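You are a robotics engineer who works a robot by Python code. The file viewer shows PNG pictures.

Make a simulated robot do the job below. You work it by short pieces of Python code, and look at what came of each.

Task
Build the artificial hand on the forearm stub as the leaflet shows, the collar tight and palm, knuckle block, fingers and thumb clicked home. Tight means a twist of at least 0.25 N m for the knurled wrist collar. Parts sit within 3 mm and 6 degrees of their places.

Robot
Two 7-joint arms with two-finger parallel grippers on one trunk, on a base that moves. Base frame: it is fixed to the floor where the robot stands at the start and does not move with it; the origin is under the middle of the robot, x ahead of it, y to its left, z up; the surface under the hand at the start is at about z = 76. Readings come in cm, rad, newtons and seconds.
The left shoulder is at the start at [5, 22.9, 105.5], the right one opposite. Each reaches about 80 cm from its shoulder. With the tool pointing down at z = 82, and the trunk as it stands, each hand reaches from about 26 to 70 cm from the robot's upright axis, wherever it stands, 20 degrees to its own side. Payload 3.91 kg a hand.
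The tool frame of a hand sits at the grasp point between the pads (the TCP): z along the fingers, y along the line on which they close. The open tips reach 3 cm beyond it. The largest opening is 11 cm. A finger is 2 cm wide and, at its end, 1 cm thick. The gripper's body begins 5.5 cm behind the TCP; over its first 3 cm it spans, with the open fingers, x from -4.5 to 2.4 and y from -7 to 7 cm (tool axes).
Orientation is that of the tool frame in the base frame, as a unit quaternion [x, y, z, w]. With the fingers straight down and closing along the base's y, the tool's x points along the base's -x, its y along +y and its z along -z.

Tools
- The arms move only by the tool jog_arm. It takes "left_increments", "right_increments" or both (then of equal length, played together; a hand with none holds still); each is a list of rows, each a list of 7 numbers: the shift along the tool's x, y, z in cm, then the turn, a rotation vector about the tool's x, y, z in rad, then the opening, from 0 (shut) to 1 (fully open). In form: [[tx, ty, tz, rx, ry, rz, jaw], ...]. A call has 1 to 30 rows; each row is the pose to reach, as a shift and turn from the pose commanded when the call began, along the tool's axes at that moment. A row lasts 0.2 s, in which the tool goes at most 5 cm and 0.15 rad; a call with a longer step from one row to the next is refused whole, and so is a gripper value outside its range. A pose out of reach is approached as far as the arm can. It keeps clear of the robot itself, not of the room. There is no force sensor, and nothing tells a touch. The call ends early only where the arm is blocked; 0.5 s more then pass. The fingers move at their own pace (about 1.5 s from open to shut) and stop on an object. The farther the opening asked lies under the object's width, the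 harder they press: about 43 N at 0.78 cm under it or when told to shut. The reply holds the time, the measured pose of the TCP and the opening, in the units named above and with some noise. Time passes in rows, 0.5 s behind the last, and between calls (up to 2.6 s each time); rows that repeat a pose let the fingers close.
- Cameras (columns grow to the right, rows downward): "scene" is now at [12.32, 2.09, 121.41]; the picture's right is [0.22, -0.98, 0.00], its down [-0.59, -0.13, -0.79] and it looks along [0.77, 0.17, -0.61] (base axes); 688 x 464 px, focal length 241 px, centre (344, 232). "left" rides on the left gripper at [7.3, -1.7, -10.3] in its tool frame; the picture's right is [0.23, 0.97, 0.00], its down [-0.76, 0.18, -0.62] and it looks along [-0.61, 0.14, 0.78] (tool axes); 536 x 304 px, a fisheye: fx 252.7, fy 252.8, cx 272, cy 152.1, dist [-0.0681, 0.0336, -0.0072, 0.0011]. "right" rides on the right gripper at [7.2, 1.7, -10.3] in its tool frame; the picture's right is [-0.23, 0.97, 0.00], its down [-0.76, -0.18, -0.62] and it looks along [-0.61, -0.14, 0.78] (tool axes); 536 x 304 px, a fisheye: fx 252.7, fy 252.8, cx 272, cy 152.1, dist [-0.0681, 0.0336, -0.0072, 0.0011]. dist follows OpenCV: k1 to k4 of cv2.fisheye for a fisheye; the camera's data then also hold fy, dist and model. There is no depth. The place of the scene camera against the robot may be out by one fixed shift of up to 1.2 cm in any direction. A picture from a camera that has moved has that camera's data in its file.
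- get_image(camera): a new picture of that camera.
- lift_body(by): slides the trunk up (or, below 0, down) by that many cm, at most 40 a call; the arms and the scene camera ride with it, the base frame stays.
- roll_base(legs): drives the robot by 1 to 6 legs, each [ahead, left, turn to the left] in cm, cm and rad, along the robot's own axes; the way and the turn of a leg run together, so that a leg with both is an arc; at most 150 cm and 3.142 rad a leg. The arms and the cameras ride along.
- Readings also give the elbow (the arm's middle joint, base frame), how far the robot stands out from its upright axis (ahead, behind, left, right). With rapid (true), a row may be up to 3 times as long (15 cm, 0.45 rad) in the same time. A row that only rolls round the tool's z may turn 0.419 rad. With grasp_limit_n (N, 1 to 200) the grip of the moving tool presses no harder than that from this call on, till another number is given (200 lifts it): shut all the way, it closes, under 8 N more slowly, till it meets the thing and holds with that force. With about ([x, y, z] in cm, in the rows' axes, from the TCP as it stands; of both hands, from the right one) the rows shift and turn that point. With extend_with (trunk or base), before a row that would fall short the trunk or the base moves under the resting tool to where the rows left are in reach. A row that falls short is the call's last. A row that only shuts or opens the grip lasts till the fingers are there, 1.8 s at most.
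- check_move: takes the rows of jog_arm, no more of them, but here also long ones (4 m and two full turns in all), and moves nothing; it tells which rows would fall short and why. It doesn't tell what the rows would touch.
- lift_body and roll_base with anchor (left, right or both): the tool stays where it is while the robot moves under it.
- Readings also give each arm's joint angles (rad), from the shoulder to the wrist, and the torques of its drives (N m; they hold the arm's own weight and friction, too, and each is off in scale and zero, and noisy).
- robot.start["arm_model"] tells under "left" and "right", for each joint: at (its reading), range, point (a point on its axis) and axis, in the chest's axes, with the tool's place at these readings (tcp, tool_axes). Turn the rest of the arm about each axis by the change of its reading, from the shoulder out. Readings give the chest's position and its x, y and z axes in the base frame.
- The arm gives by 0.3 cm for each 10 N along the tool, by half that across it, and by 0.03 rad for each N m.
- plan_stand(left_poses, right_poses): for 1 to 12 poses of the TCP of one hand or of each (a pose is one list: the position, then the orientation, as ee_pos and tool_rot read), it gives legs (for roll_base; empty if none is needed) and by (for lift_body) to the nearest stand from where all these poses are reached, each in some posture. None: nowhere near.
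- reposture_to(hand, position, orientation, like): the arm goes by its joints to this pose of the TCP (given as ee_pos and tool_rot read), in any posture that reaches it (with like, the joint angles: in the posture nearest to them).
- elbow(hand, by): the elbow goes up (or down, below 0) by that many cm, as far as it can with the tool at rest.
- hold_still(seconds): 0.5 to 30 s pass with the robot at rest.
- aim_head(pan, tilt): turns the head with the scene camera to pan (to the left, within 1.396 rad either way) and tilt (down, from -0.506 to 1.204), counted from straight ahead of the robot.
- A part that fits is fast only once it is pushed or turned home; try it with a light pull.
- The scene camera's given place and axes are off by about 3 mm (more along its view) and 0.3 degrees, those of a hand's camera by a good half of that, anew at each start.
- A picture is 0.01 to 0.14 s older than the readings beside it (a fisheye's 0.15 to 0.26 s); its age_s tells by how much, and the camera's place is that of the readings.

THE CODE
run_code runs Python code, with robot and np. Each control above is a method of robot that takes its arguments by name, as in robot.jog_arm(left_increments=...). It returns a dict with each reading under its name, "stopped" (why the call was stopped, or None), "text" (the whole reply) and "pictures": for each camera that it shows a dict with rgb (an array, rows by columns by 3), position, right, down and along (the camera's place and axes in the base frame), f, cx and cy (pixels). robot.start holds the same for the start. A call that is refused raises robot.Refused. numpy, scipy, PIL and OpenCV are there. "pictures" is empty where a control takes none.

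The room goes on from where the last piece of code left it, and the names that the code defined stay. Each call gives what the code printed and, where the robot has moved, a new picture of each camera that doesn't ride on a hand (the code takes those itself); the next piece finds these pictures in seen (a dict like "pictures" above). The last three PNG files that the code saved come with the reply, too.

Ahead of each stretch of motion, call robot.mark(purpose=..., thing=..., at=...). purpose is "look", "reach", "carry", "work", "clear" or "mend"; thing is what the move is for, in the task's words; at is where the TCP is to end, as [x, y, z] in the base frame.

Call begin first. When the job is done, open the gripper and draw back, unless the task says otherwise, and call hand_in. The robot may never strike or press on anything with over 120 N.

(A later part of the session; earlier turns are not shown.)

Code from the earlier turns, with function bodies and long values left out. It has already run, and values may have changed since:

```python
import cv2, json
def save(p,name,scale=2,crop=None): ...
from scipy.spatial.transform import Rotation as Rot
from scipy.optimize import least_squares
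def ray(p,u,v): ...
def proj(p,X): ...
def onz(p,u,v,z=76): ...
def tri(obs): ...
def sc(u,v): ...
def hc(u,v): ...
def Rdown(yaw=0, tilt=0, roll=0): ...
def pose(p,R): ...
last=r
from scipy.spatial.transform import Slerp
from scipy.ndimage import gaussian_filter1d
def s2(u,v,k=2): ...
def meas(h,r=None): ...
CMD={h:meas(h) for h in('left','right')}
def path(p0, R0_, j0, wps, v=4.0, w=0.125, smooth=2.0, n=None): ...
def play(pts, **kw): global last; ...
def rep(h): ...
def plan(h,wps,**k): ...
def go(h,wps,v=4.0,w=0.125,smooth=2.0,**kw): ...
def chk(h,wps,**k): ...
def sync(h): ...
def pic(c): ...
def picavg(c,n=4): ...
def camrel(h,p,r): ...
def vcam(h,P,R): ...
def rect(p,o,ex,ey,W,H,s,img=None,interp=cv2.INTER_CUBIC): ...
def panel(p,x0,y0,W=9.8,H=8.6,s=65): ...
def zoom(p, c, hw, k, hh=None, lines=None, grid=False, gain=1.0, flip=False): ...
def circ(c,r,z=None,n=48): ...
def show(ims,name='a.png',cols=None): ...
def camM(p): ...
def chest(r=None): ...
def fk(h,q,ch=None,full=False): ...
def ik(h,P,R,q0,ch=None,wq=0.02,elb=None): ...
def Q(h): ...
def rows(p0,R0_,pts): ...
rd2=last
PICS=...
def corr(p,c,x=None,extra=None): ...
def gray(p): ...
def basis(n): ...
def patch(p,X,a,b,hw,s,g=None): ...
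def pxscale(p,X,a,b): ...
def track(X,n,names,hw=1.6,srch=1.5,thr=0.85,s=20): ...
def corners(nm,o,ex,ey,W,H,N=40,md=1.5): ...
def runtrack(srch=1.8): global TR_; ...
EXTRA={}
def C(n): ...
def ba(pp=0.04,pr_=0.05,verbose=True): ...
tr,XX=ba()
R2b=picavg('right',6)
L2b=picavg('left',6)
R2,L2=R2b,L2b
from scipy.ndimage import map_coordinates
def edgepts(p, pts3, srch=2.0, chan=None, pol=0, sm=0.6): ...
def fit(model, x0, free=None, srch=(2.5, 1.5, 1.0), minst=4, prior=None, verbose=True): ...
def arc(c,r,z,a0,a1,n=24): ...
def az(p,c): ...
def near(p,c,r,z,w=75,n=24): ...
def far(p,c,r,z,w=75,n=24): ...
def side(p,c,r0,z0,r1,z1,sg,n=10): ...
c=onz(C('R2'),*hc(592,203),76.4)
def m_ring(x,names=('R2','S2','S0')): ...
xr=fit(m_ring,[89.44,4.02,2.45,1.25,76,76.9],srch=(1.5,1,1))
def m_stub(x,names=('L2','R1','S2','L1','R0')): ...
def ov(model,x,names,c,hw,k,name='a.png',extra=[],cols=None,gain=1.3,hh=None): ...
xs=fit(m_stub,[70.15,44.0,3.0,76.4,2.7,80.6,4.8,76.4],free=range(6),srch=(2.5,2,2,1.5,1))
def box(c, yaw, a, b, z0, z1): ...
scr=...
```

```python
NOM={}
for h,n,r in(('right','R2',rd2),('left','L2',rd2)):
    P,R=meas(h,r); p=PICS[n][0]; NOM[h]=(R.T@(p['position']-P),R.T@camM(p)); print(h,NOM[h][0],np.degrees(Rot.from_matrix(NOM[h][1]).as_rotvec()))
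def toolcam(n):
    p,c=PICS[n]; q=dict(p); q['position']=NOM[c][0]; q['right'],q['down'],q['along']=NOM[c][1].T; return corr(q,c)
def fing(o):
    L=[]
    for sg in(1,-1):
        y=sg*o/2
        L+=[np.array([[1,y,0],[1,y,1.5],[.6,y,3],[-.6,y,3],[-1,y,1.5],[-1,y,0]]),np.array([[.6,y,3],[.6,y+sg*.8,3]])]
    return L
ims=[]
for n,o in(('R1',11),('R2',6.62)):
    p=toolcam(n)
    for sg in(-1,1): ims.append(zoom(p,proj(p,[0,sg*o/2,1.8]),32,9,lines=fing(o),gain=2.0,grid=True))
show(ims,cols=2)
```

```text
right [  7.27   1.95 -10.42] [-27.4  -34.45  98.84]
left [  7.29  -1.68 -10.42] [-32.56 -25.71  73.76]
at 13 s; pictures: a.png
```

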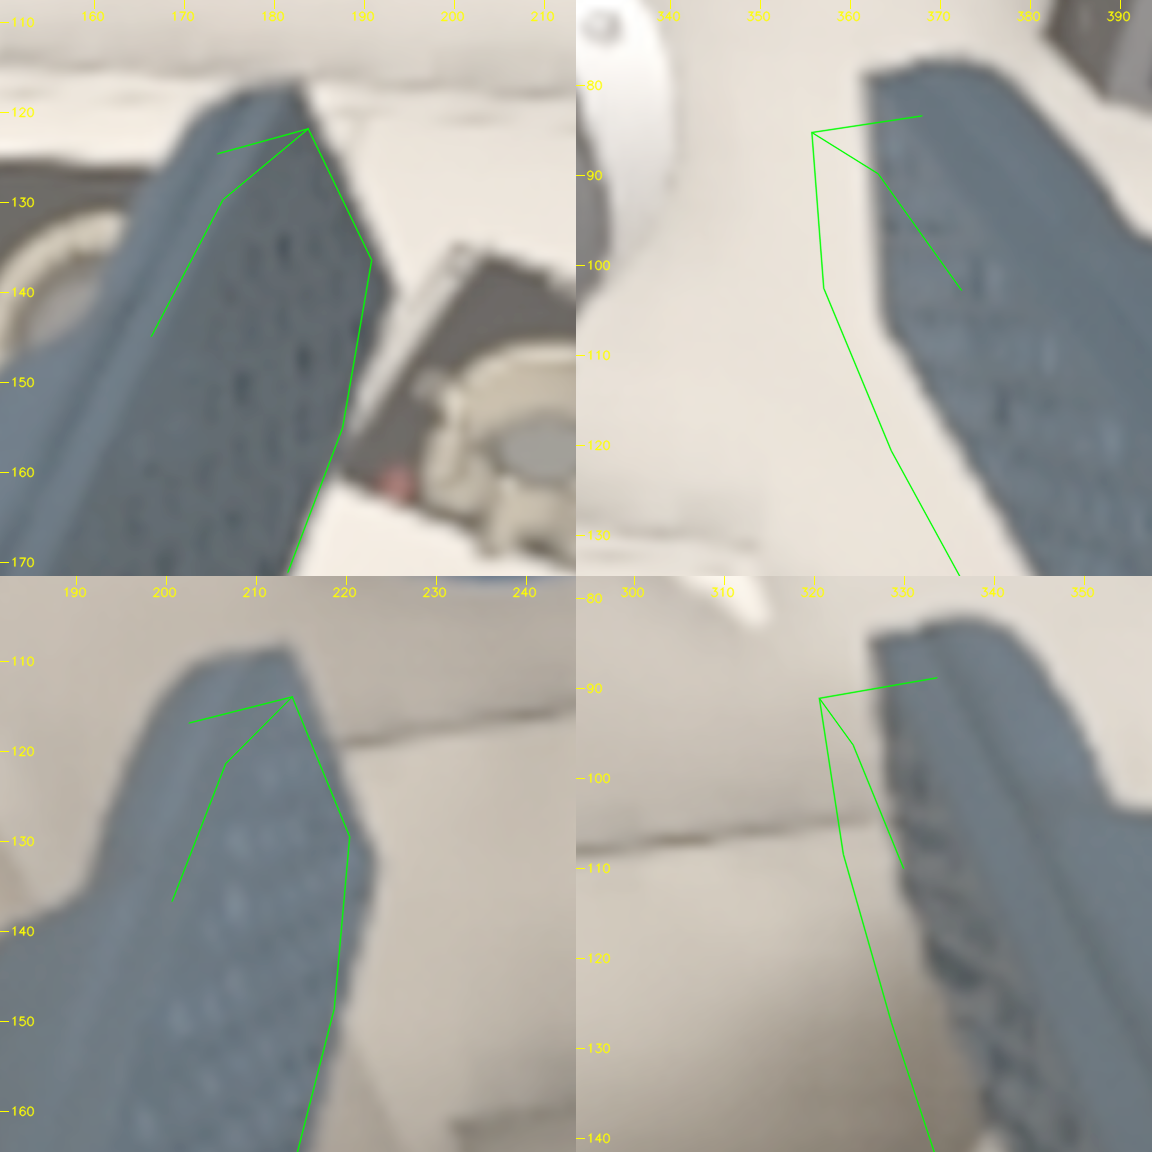

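```python
def tipfit(h,obs,n):
    p0=toolcam(n)
    def f(x):
        q=dict(p0); q['position']=x[:3]; M=camM(p0)@Rot.from_rotvec(x[5:8]).as_matrix(); q['right'],q['down'],q['along']=M.T
        return np.concatenate([(proj(q,[sx*x[3],sy*(o/2+x[4]),3.0])-[uu,vv])/0.5 for sx,sy,o,uu,vv in obs]+[x[5:8]/np.radians(.15),[x[4]/.05]])
    s=least_squares(f,np.r_[p0['position'],.9,0,0,0,0]); print(s.x[:5],np.degrees(s.x[5:]),'res',s.fun*.5,'had',p0['position']); return s.x
xt=tipfit('right',[(1,-1,11,183.2,116.0),(-1,-1,11,193.6,139.5),(1,1,11,361.2,78.7),(-1,1,11,363.8,105.5),(1,-1,6.62,213.8,107.8),(-1,-1,6.62,223.6,132),(1,1,6.62,326,84.2)],'R2')
p=toolcam('L2'); show([zoom(p,proj(p,[0,sg*5.5,2.5]),25,11,gain=2.0,grid=True) for sg in(-1,1)])
```

```text
[  6.99   1.63 -10.08   0.91   0.04] [ 0.    0.01 -0.08] res [-0.41  0.3   0.09 -0.36  0.48 -0.24 -0.43 -0.1   0.25  0.13  0.28  0.31 -0.25 -0.06  0.01  0.04 -0.28  0.41] had [  7.2    1.92 -10.34]
at 13 s; pictures: a.png
```

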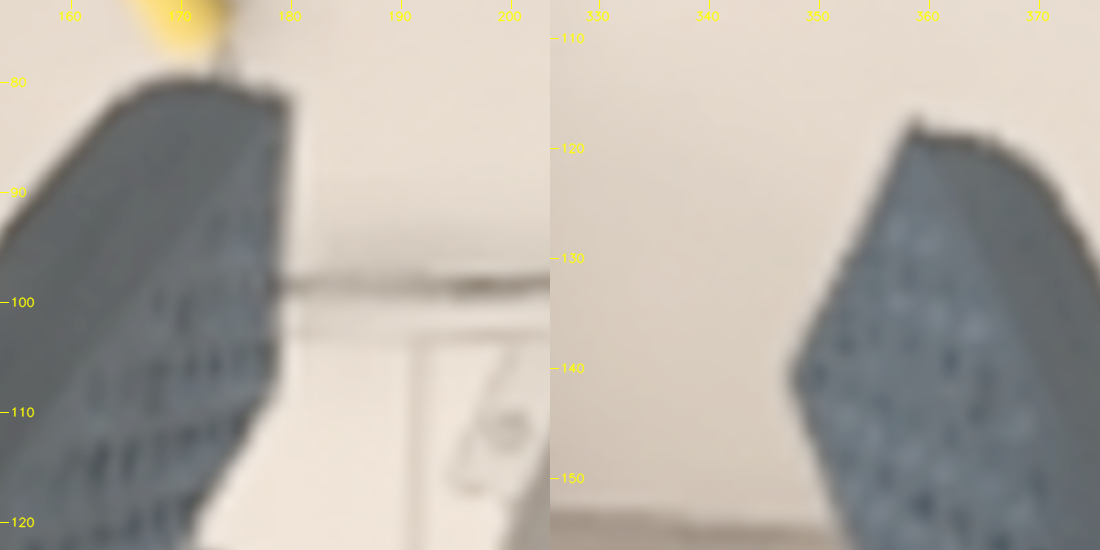

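```python
xl=tipfit('left',[(1,-1,11,180.2,81.0),(-1,-1,11,179.0,107.5),(1,1,11,358.7,117.0),(-1,1,11,347.0,141.0)],'L2')
M0={'right':Rot.from_rotvec(np.radians([-27.43,-34.44,98.80])).as_matrix(),'left':Rot.from_rotvec(np.radians([-32.56,-25.75,73.8])).as_matrix()}
MP={'right':np.array([7.08,1.65,-10.17]),'left':xl[:3].copy()}
def tp(h,p=None):
    p=p or pic(h); R=camM(p)@M0[h].T; q=corr(p,h); return q['position']-R@MP[h],R
def off(h,p=None):
    P,R=tp(h,p); return P-CMD[h][0],np.degrees(Rot.from_matrix(R@CMD[h][1].T).as_rotvec())
def ease(pts,p0):
    # soft landing: adds a last short row so that the arm is at rest for pictures
    a=pts[-2] if len(pts)>1 else p0; b=pts[-1]; k=0.9
    mid=(a[0]+k*(b[0]-a[0]),Slerp([0,1],Rot.from_matrix(np.array([a[1],b[1]])))(k).as_matrix(),b[2])
    return pts[:-1]+[mid,b]
def go(h,wps,v=4.0,w=0.125,smooth=2.0,soft=True,**kw):
    pts=plan(h,wps,v=v,w=w,smooth=smooth)
    if soft: pts=ease(pts,CMD[h])
    return play({h:pts},**kw)
def snap(n,c,k=5):
    PICS[n]=(picavg(c,k),c); EXTRA.pop(n,None); return C(n)
print(off('right'),off('left'))
Rr=Rdown(90,10); Pg=np.array([xr[0],xr[1]+0.04,76.3])-3*Rr[:,2]; print(Pg)
o=off('right')[0]
robot.mark(purpose='reach',thing='blue washer',at=Pg.tolist())
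go('right',[(Pg-o-3.5*Rr[:,2],Rr,0.6)])
p=snap('R3','right'); print(off('right'))
xr3=fit(lambda x:[(p,near(p,x,x[2],x[4]+.1,60)),(p,far(p,x,x[2],x[5]-.1,50)),(p,near(p,x,x[3],x[5]-.1,55)),(p,far(p,x,x[3],x[4]+.1,55))],xr,free=[0,1,2,3],srch=(4,2,1))
save(p,'r.png',2.5)
```

```text
[  7.16  -1.45 -10.03   0.93   0.  ] [-0.   -0.01  0.01] res [ 0.11 -0.42 -0.11  0.39 -0.35  0.34  0.33 -0.3  -0.02 -0.04  0.02  0.  ] had [  7.35  -1.44 -10.5 ]
(array([-0.29, -0.29, -0.01]), array([-0.04, -0.06, -0.29])) (array([-0.34,  0.14,  0.31]), array([ 0.14,  0.19, -0.1 ]))
[89.48  3.56 79.25]
right t 14.9 at [89.76  3.22 82.74] err [-0.01 -0.02  0.03] rot err(deg,base) [-0.02 -0.06 -0.25] open 6.62 q [1.688, 0.63, -2.084, 0.78, -1.011, 1.281, 1.874] elbow [61.74, -8.14, 107.97]
(array([-0.08, -0.17,  0.21]), array([-0.05, -0.12, -0.27]))
fit [89.475, 4.207, 2.525, 1.245, 76.012, 76.97] n 96 med 0.11
at 15 s; pictures: scene, r.png
```

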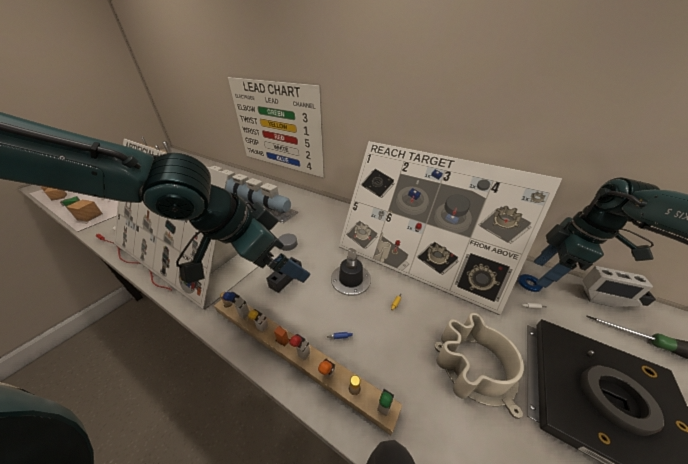

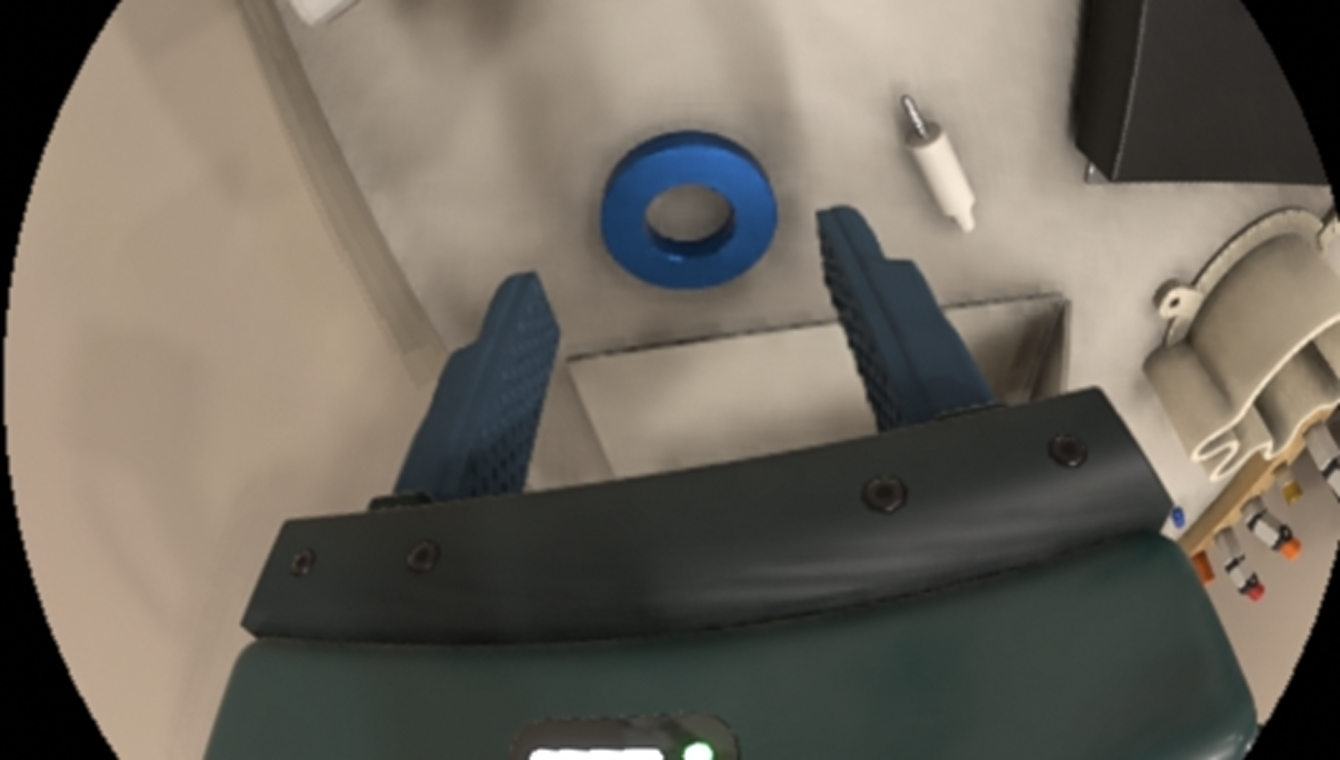

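```python
Pg=np.array([89.475,4.2,76.38])-3*Rr[:,2]; o=off('right')[0]
go('right',[(Pg-o,Rr,0.55)],v=2.5,smooth=1.2,soft=False)
def grip(h,j,**kw):
    return play({h:[(CMD[h][0],CMD[h][1],j)]},**kw)
grip('right',0.0,grasp_limit_n=30)
p=snap('R4','right'); print(off('right'))
save(p,'r.png',2.5)
```

```text
right t 16.1 at [89.47  3.72 79.25] err [-0.09 -0.13  0.12] rot err(deg,base) [-0.02 -0.06 -0.25] open 6.01 q [1.621, 0.614, -2.079, 0.771, -1.012, 1.22, 1.873] elbow [61.59, -7.44, 106.06]
right t 17.2 at [89.47  3.72 79.26] err [-0.09 -0.13  0.13] rot err(deg,base) [-0.02 -0.06 -0.25] open 4.89 q [1.621, 0.614, -2.079, 0.771, -1.014, 1.22, 1.873] elbow [61.59, -7.44, 106.06]
(array([-0.22, -0.29,  0.2 ]), array([-0.16, -0.04, -0.36]))
at 17 s; pictures: scene, r.png
```

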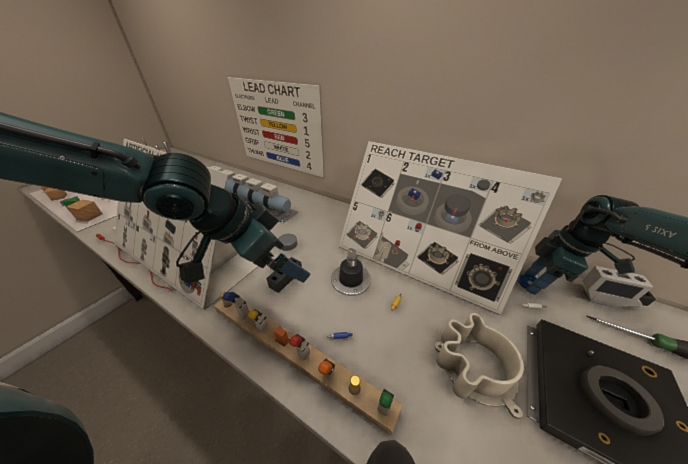

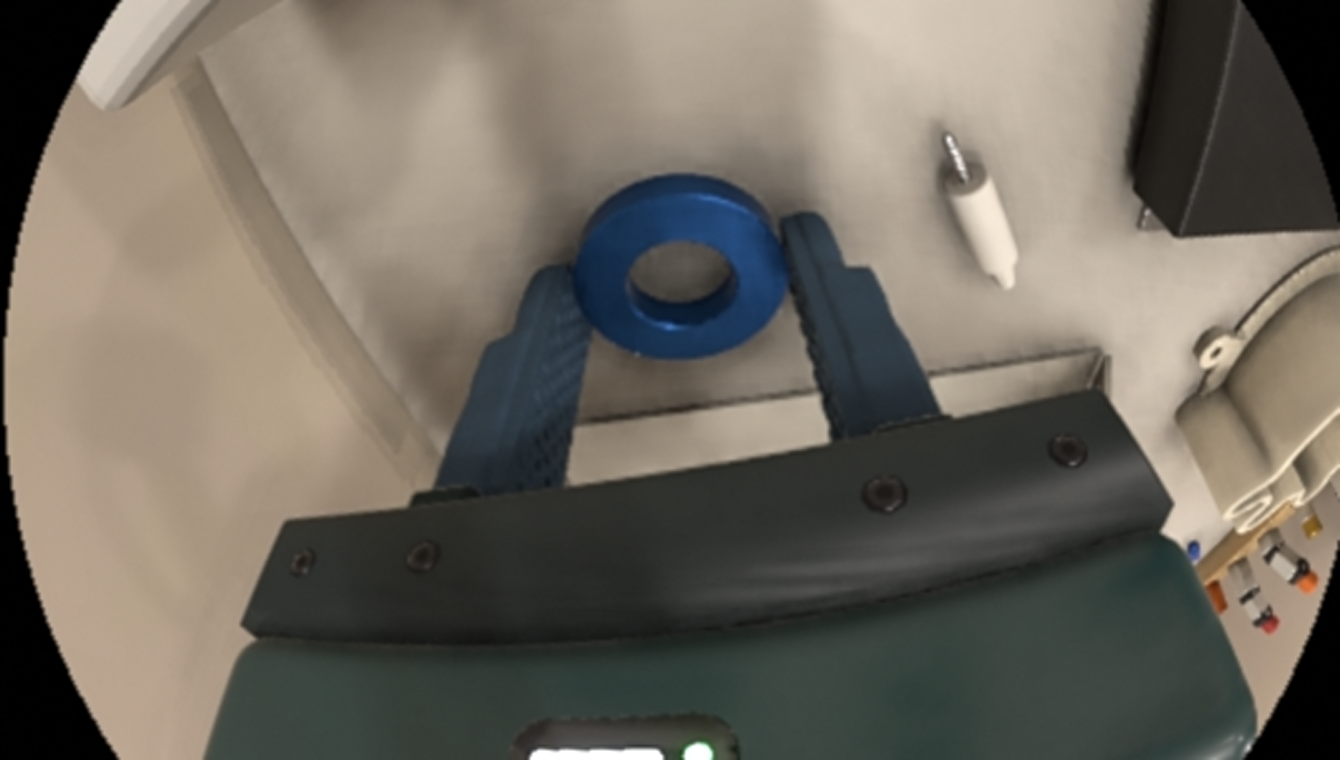

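```python
def mr(p): return lambda x:[(p,near(p,x,x[2],x[4]+.1,50)),(p,far(p,x,x[2],x[5]-.1,50)),(p,near(p,x,x[3],x[5]-.1,55)),(p,far(p,x,x[3],x[4]+.1,55))]
p=C('R4'); xr4=fit(mr(p),xr3,free=[0,1,2,3],srch=(4,2,1))
P,R=tp('right',PICS['R4'][0]); ringT=R.T@(np.array([xr4[0],xr4[1],76.01])-P); print('ring bottom centre in tool',ringT)
STUB=np.array([69.96,43.92,0])
Rs=Rdown(100,10); Ph=STUB+[0,0,87.2]-Rs@ringT; print(Ph)
wp=[([89,2.5,84],None,None),([80,0,92],None,None),([70,14,96],Rdown(95,10),None),([69,34,94.5],Rs,None),(Ph+[0,-1,2.5],Rs,None),(Ph,Rs,None)]
chk('right',wp)
```

```text
fit [89.338, 3.966, 2.514, 1.231, 76.012, 76.97] n 96 med 0.1
ring bottom centre in tool [0.17 0.01 3.34]
[70.04 43.51 90.52]
20 rows: every row is in reach
at 17 s; pictures: scene
```

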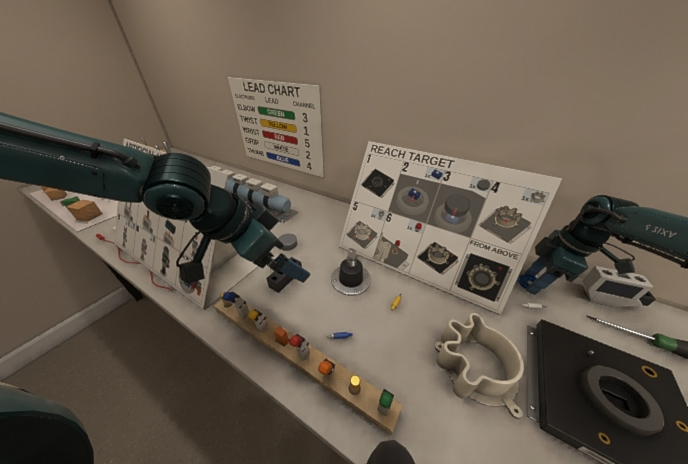

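```python
robot.mark(purpose='carry',thing='blue washer',at=[70.04,43.5,84.4])
go('right',wp)
p=snap('R5','right'); snap('L5','left'); snap('S5','scene'); print(off('right'))
P,R=tp('right',PICS['R5'][0]); rb=P+R@ringT; print('ring bottom',rb)
xr5=[rb[0],rb[1],2.5,1.24,rb[2],rb[2]+.96]
def stubwire(c=STUB,yaw=-3): return [(circ(c,1.1,83.6),(255,0,0)),(circ(c,2.67,80.95),(255,0,0))]+[(l,(0,255,255)) for l in box(c,yaw,.5,.75,83.6,86)]
ov(None,None,('R5','L5','S5'),[70,43.9,85],5.5,520,extra=stubwire()+[circ(rb,2.5,rb[2]+.1),circ(rb,2.5,rb[2]+.9),circ(rb,1.24,rb[2]+.9)])
save(p,'r.png',2.5)
```

```text
right t 21.9 at [69.94 43.44 90.48] err [-0.1  -0.07 -0.04] rot err(deg,base) [-0.08  0.1  -0.06] open 0.01 q [1.857, -0.052, -1.943, 1.037, -1.035, 1.25, 2.635] elbow [59.73, 12.61, 113.68]
(array([-0.16, -0.27,  0.22]), array([-0.06,  0.07, -0.02]))
ring bottom [69.8  43.65 87.42]
at 22 s; pictures: scene, a.png, r.png
```

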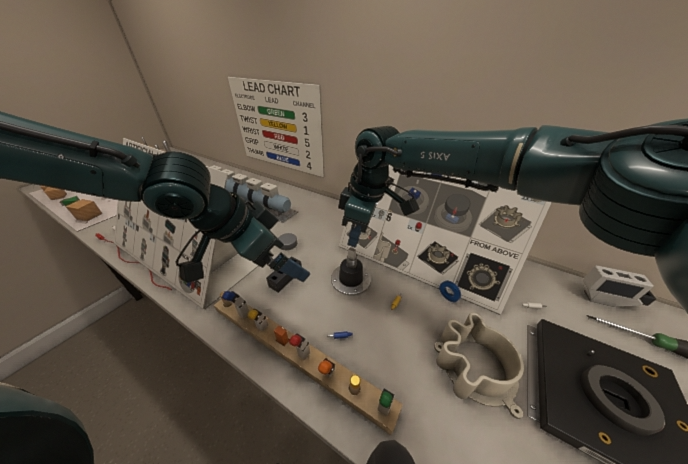

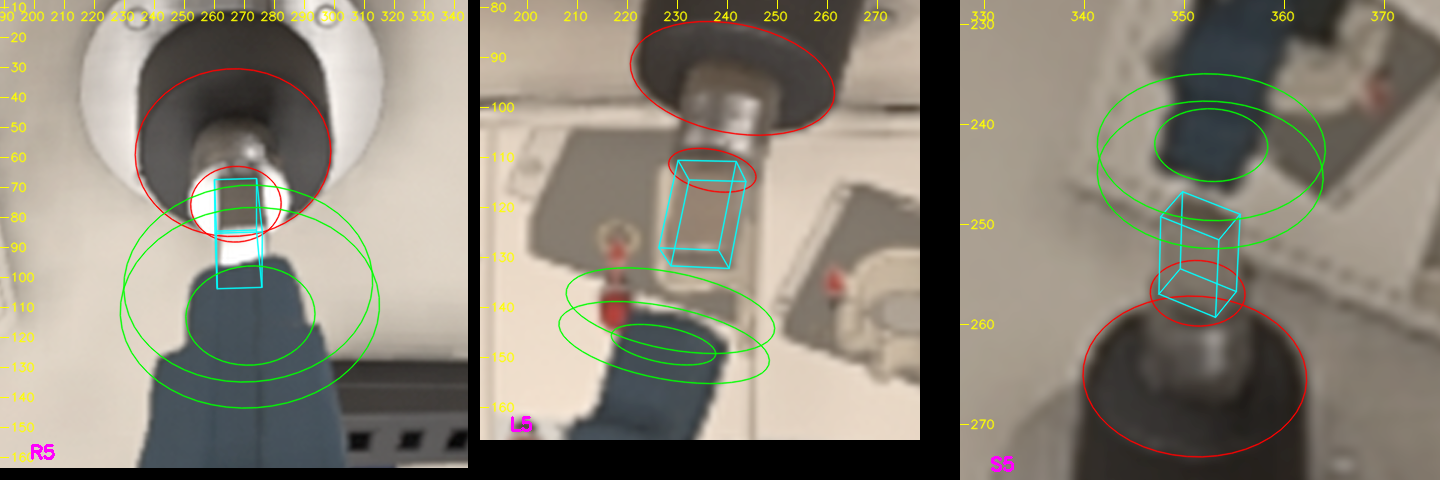

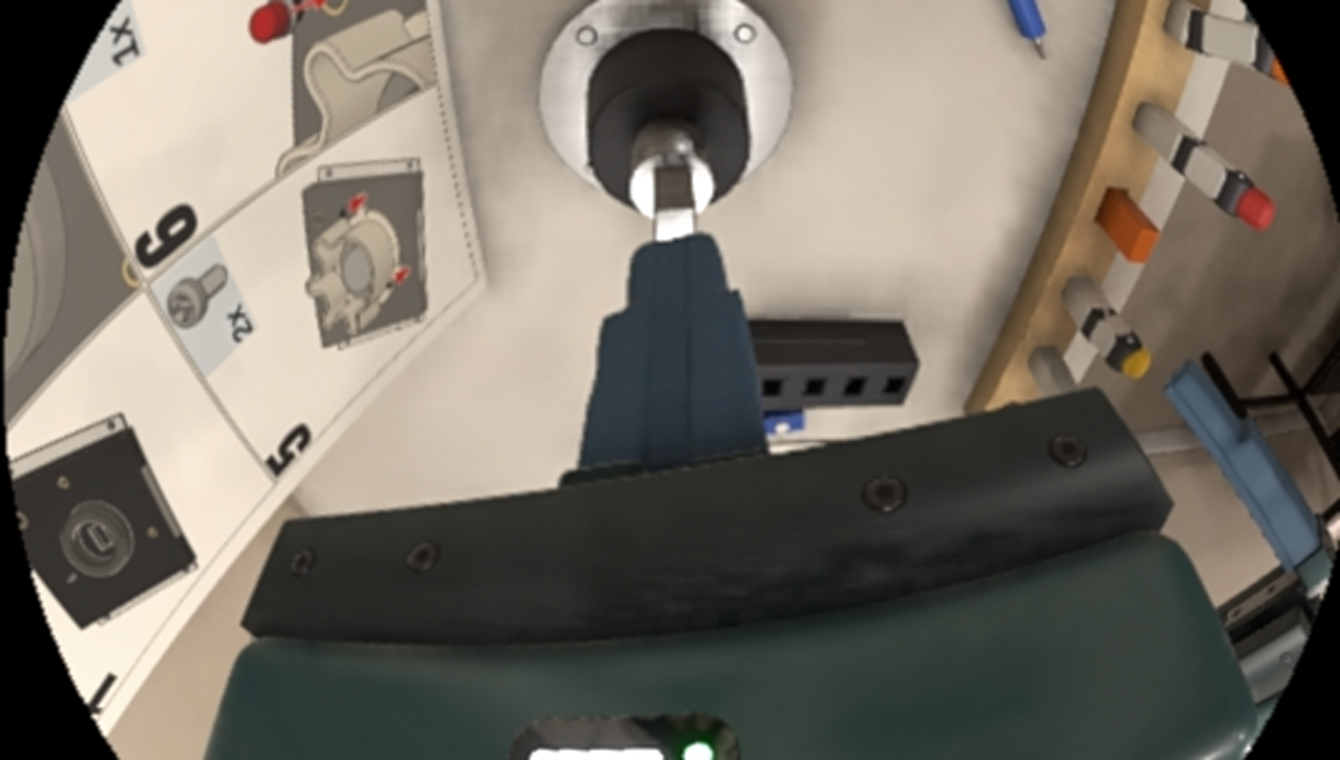

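```python
S5=C('S5'); L5=C('L5')
show([zoom(S5,(452,293),28,11,grid=True,gain=1.3),zoom(C('S2'),(452,293),28,11,grid=True,gain=1.3)],'a.png')
save(L5,'l.png',2.5)
print(last['text'])
```

```text
clock: 21.9
left_ee_pos: [56.05, 51.98, 93.01]
left_tool_rot: [0.184, 0.944, -0.052, 0.269]
left_opening: 11.0
left_joint angles: [-0.478, 2.265, 0.428, 2.292, 1.677, -0.553, 0.489]
left_joint torques: [8.11, 4.64, 5.45, -2.56, -0.15, 0.5, 0.01]
left_elbow: [24.68, 70.96, 122.8]
right_ee_pos: [69.94, 43.44, 90.48]
right_tool_rot: [0.763, -0.641, -0.067, -0.055]
right_opening: 0.01
right_joint angles: [1.857, -0.052, -1.943, 1.037, -1.035, 1.25, 2.635]
right_joint torques: [22.69, 1.51, 6.69, -1.95, 0.12, -0.11, -0.05]
right_elbow: [59.73, 12.61, 113.68]
right joints allow a turn about the tool's z of: [0.349, -5.585]
trunk travel left (down, up): [-27.5, 22.8]
robot x, y, heading: [21.1, 22.12, 0.261]
stands out: [58.4, 29.5, 53.5, 29.5]
chest position: [21.13, 22.05, 105.56]
chest axes: [[0.9654, 0.2609, 0.0], [-0.2609, 0.9654, 0.0], [0.0, 0.0, 1.0]]
head pan, tilt: [0.218, 0.654]
at 22 s; pictures: a.png, l.png
```

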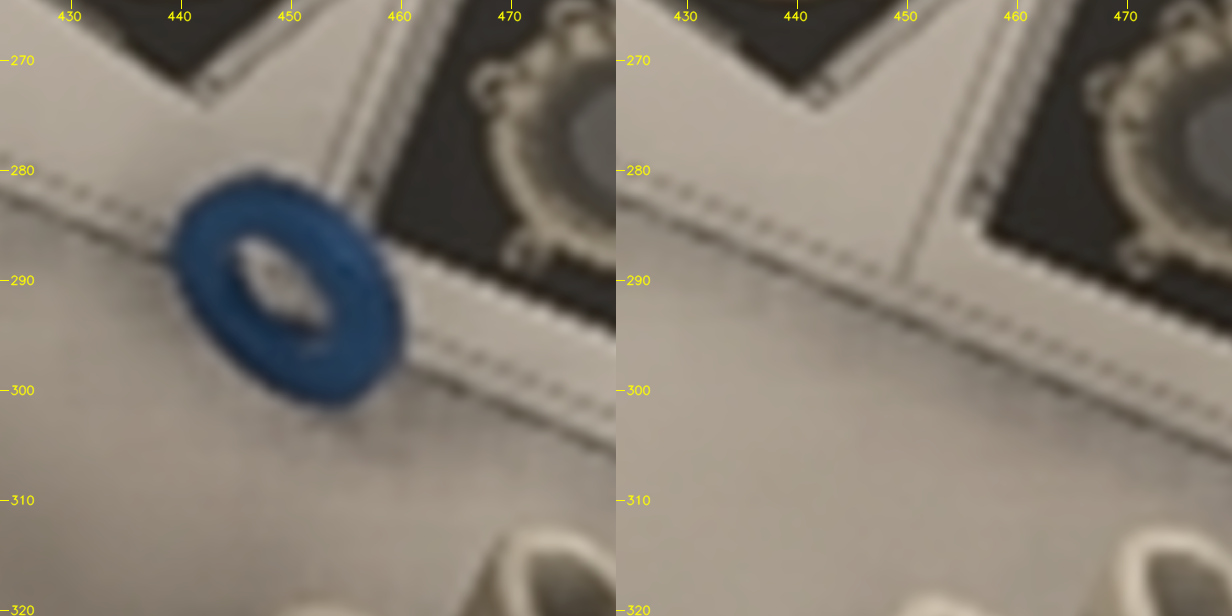

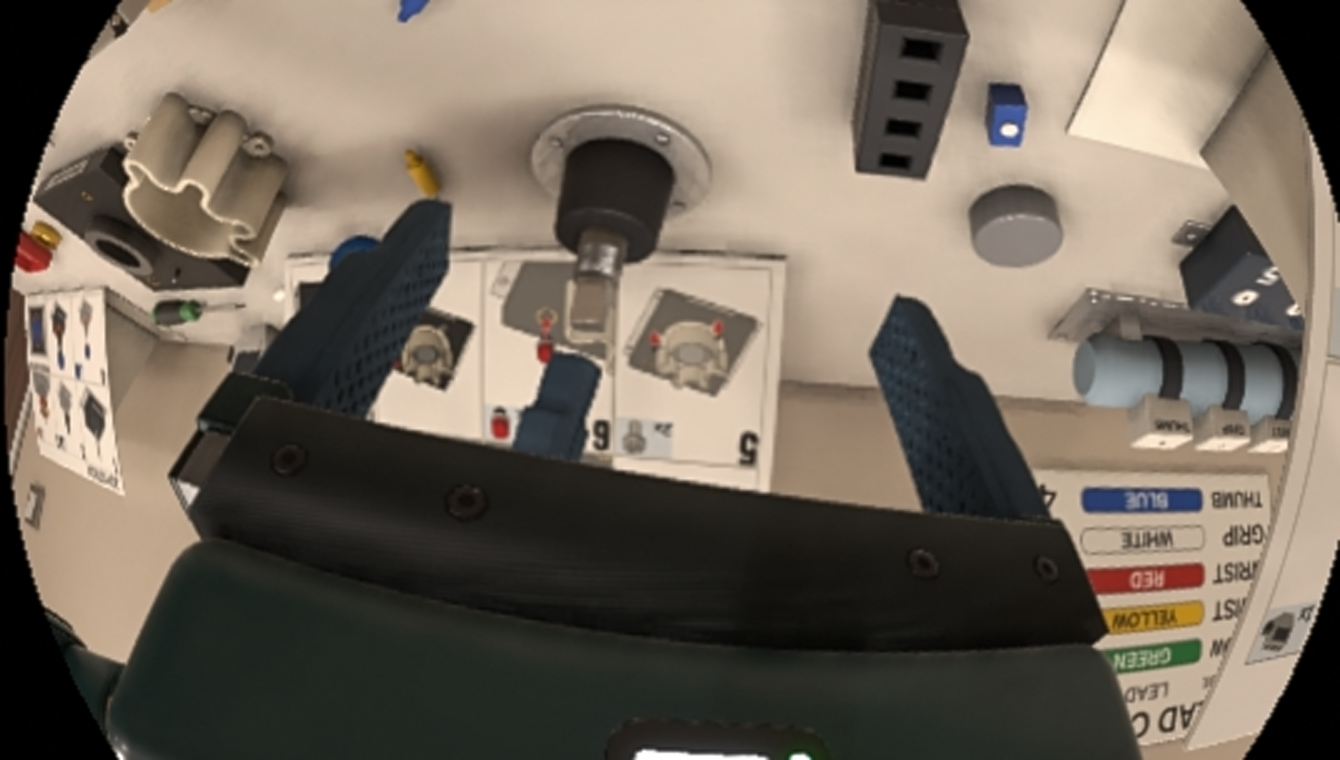

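```python
def nvec(a,e): a,e=np.radians([a,e]); return np.array([np.cos(a)*np.cos(e),np.sin(a)*np.cos(e),np.sin(e)])
def circ3(c,n,r,N=48):
    a,b,n=basis(n); t=np.linspace(0,2*np.pi,N+1); return np.array(c)+r*(np.cos(t)[:,None]*a+np.sin(t)[:,None]*b)
def ringmask(p,c,n,x0,y0,W,H,ro=2.48,ri=1.26,hh=.42,k=8):
    f=lambda L:(((proj(p,L)-[x0,y0]+.5)*k-.5)*16).round().astype(np.int32)
    m=np.zeros((H*k,W*k),np.uint8); cv2.fillPoly(m,[cv2.convexHull(np.vstack([f(circ3(c+n*s*hh,n,ro)) for s in(1,-1)]))],255,cv2.LINE_AA,4)
    hs=[]
    for s in(1,-1):
        t=np.zeros_like(m); cv2.fillPoly(t,[f(circ3(c+n*s*hh,n,ri))],255,cv2.LINE_AA,4); hs.append(t/255.)
    return cv2.resize(m/255.*(1-hs[0]*hs[1]),(W,H),interpolation=cv2.INTER_AREA)
S5=snap('S5','scene',8)
x0,y0,W,H=432,274,36,34
im=S5['rgb'][y0:y0+H,x0:x0+W].astype(float); bg=C('S2')['rgb'][y0:y0+H,x0:x0+W].astype(float)
obs=np.clip((bg[...,0]*.9-im[...,0])/(bg[...,0]*.9-22),0,1); obs=np.where(bg[...,0]>90,obs,np.clip((im[...,2]-im[...,0]+5)/55,0,1))
def rp(x):
    n=nvec(x[2],x[3]); z=76.05+2.45*np.cos(np.radians(x[3]))+.4*abs(np.sin(np.radians(x[3]))); return np.array([x[0],x[1],z]),n
def f(x): return (cv2.GaussianBlur(ringmask(S5,*rp(x),x0,y0,W,H),(0,0),.5)-obs).ravel()
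c0=onz(S5,449.5,290.5,78.4); print(c0); res=[]
for a in (150,180,210):
  for e in (0,25,60):
    s=least_squares(f,[c0[0],c0[1],a,e+1],diff_step=[5e-4,2e-3,5e-3,.2],x_scale=[1,1,20,20]); res.append((s.cost,s.x)); print(round(s.cost,2),s.x)
xb=min(res,key=lambda t:t[0])[1]; c,n=rp(xb); print(c,n)
ov(None,None,('S5','L5'),c,4.5,600,extra=[circ3(c+n*.45,n,2.5),circ3(c-n*.45,n,2.5),circ3(c+n*.45,n,1.25)])
RT=np.array([X for X,t in zip(XX,tr) if X[0]>75 and X[2]>77.5 and 10<X[1]<55]); m_=RT.mean(0); nn=np.linalg.svd(RT-m_)[2][2]; nn*=np.sign(nn[2]); print('leaflet plane',m_,nn,'ring dist',(c-m_)@nn, 'x at table',m_[0]-(nn[1]*(c[1]-m_[1])+nn[2]*(76-m_[2]))/nn[0])
```

```text
[75.52 21.54 78.4 ]
4.95 [ 75.31  21.59 151.65   0.01]
4.71 [ 75.3   21.59 152.09  -1.59]
18.54 [ 77.35  21.37 127.09  93.32]
4.76 [ 75.3   21.6  152.27  -1.3 ]
4.95 [ 75.3   21.6  153.19  -2.08]
18.18 [ 77.45  21.35 200.66  94.58]
4.85 [ 75.31  21.6  152.27  -0.77]
7.39 [ 76.8   21.4  261.76  76.94]
10.95 [ 76.96  21.39 252.58  81.89]
[75.3  21.59 78.51] [-0.88  0.47 -0.03]
leaflet plane [84.62 25.8  90.2 ] [-0.87  0.05  0.49] ring dist 2.2109076311142335 x at table 76.43360397179094
at 22 s; pictures: a.png
```

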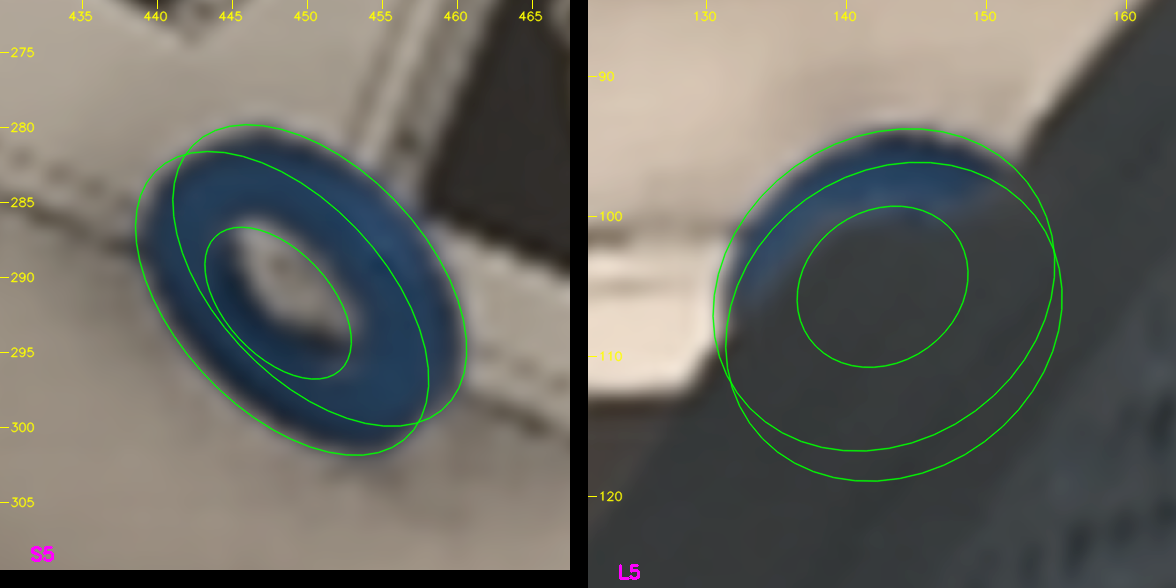

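```python
Rt=Rdown(350,15); tipc=np.array([76.95,20.0,80.6]); Pt=tipc-3*Rt[:,2]; print(Pt)
wp=[([70,39,94],Rdown(150,6),None),([71,30,95],Rdown(250,3),None),([74,22,92],Rdown(340,12),None),(Pt+[0,0,3],Rt,None)]
chk('right',wp,w=0.28)
robot.mark(purpose='mend',thing='blue washer',at=Pt.tolist())
go('right',wp,w=0.28,rapid=True)
p=snap('R6','right'); snap('S6','scene'); print(off('right'))
ov(None,None,('R6','S6'),c+[0,0,1.5],5.5,700,extra=[circ3(c+n*.45,n,2.5),circ3(c-n*.45,n,2.5),circ3(c+n*.45,n,1.25)])
```

```text
[76.19 20.13 83.5 ]
19 rows: every row is in reach
right t 26.2 at [76.11 20.12 86.59] err [-0.08 -0.01  0.09] rot err(deg,base) [ 0.19  0.11 -0.16] open 0.01 q [1.738, 0.599, -1.82, 1.665, -1.709, 1.386, -1.614] elbow [61.65, -7.11, 109.5]
(array([-0.28, -0.16,  0.06]), array([ 0.09,  0.13, -0.21]))
at 26 s; pictures: scene, a.png
```

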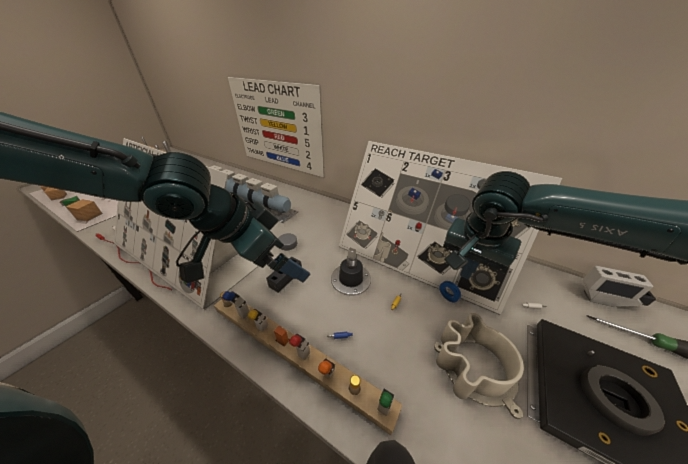

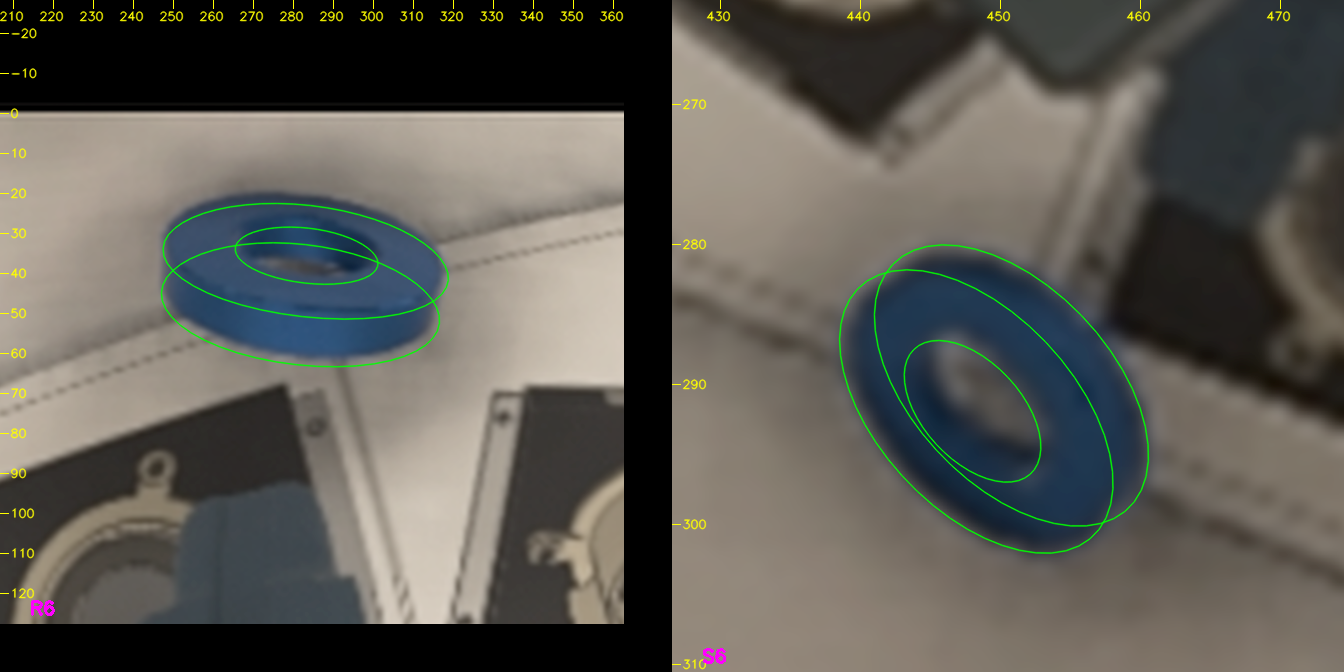

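```python
robot.mark(purpose='mend',thing='blue washer',at=[72.7,23,84])
nh=np.array([-0.883,0.469,0]); P1=Pt+[0.12,0.1,-0.1]
pts=plan('right',[(P1,None,None)],v=2,smooth=1.0)
pts+=[(P1+nh*d,Rt,0.0) for d in (0.5,1.0,1.5,2.0)]
Rv=Rdown(360,0)
pts+=ease(path(P1+nh*2,Rt,0.0,[(P1+nh*2.2+[0,0,2],Rdown(353,11),0.15),([72.7,23,85],Rv,0.6)],v=2.5,w=0.08,smooth=1.5),None)
play({'right':pts})
p=snap('R7','right'); snap('S7','scene'); print(off('right'))
save(p,'r.png',2.5)
```

```text
right t 29.2 at [72.6  22.96 85.02] err [-0.1  -0.04  0.02] rot err(deg,base) [ 0.11 -0.11 -0.34] open 6.6 q [1.691, 0.529, -1.778, 1.567, -1.466, 1.424, -1.854] elbow [62.08, -5.12, 108.34]
(array([-0.28,  0.03,  0.17]), array([ 0.03, -0.17, -0.2 ]))
at 29 s; pictures: scene, r.png
```

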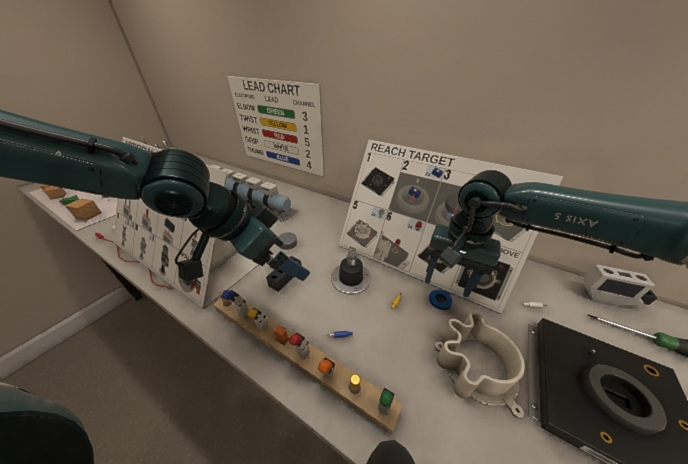

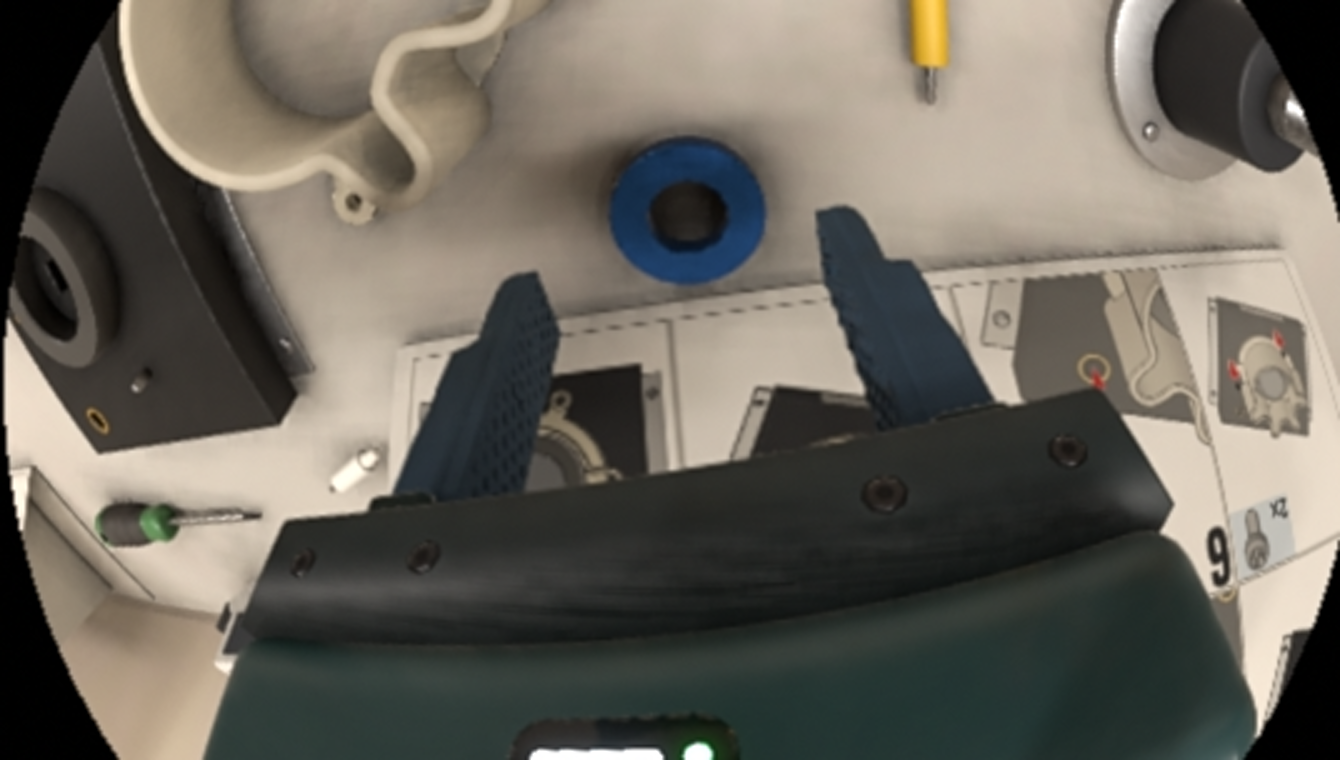

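```python
p=C('R7'); c=onz(p,*hc(688,211),76.5); print(c, last['chest position'], PICS['S7'][0]['position'])
def m7(x,names=('R7','S7')):
    out=[]
    for n in names:
        p=C(n); out+=[(p,near(p,x,x[2],x[4]+.1,70)),(p,far(p,x,x[2],x[5]-.1,70))]
    return out
xr7=fit(m7,[c[0],c[1],2.5,1.24,76.0,76.97],free=[0,1,2,4,5],srch=(2,1,1))
ov(m7,xr7,('R7','S7'),c,4,640)
```

```text
[73.27 23.1  76.5 ] [21.23, 22.05, 105.21] [ 32.51  27.32 121.13]
fit [73.082, 23.095, 2.425, 1.24, 76.452, 77.48] n 79 med 0.21
at 29 s; pictures: a.png
```

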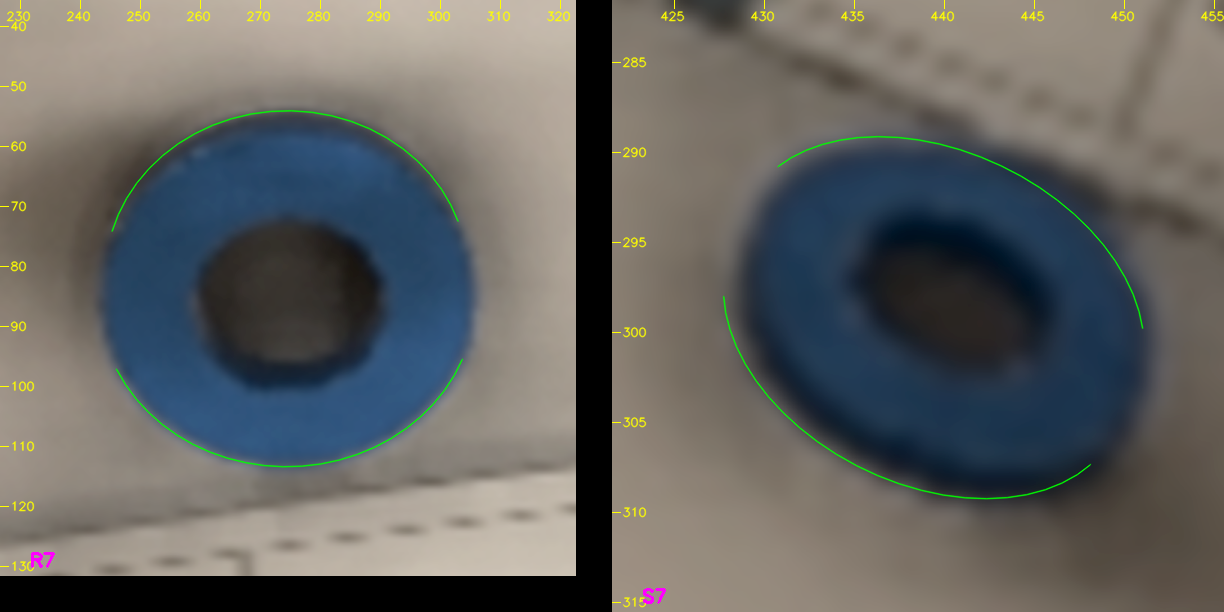

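```python
xr7=fit(lambda x:m7(x,('R7',)),[c[0],c[1],2.5,1.24,76.0,76.97],free=[0,1,2],srch=(2,1,1))
def jac(h,q):
    P,R=fk(h,q); J=np.zeros((6,7))
    for i in range(7):
        d=np.zeros(7); d[i]=1e-4; P2,R2=fk(h,q+d); J[:3,i]=(P2-P)/1e-4/100; J[3:,i]=Rot.from_matrix(R2@R.T).as_rotvec()/1e-4
    return J
def TQ(h,r=None): return np.array((r or last)[h+'_joint torques'])
def force(h,t0):
    J=jac(h,Q(h)); w=1/np.array([.5,.5,.4,.4,.08,.08,.06]); d=TQ(h)-t0
    A=np.vstack([J.T*w[:,None],np.diag([.02,.02,.02,1,1,2])]); F=np.linalg.lstsq(A,np.r_[d*w,np.zeros(6)],rcond=None)[0]
    print('  dtau',d,'wrench by hand on world',F); return F
o=off('right')[0]
robot.mark(purpose='mend',thing='blue washer',at=[xr7[0],xr7[1],78.95])
Pc=np.array([xr7[0],xr7[1],79.5])-[o[0],o[1],0]
go('right',[(Pc,Rv,0.55)],v=2.5,smooth=1.2); t0=TQ('right'); print(off('right'))
go('right',[(Pc-[0,0,.65],Rv,0.55)],v=.4,smooth=0); force('right',t0); print(off('right'))
p=snap('R8','right'); save(p,'r.png',2.5)
```

```text
fit [73.293, 23.063, 2.504, 1.24, 76.0, 76.97] n 44 med 0.11
right t 30.5 at [73.45 22.96 79.43] err [-0.12 -0.07 -0.07] rot err(deg,base) [ 0.11 -0.    0.11] open 6.15 q [1.593, 0.504, -1.815, 1.503, -1.536, 1.337, -1.887] elbow [62.81, -4.14, 105.35]
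(array([-0.23, -0.19,  0.29]), array([-0.04, -0.15,  0.16]))
right t 31.3 at [73.46 22.97 79.08] err [-0.11 -0.06  0.23] rot err(deg,base) [ 0.11 -0.    0.11] open 6.12 q [1.583, 0.501, -1.819, 1.497, -1.545, 1.328, -1.887] elbow [62.87, -4.11, 104.6]
  dtau [-2.64 -0.79 -1.59 -0.67 -0.03 -0.09 -0.02] wrench by hand on world [ 3.63  3.46 -6.56 -0.58  0.63  0.02]
(array([-0.31, -0.07,  0.43]), array([-0.05, -0.19,  0.02]))
at 31 s; pictures: scene, r.png
```

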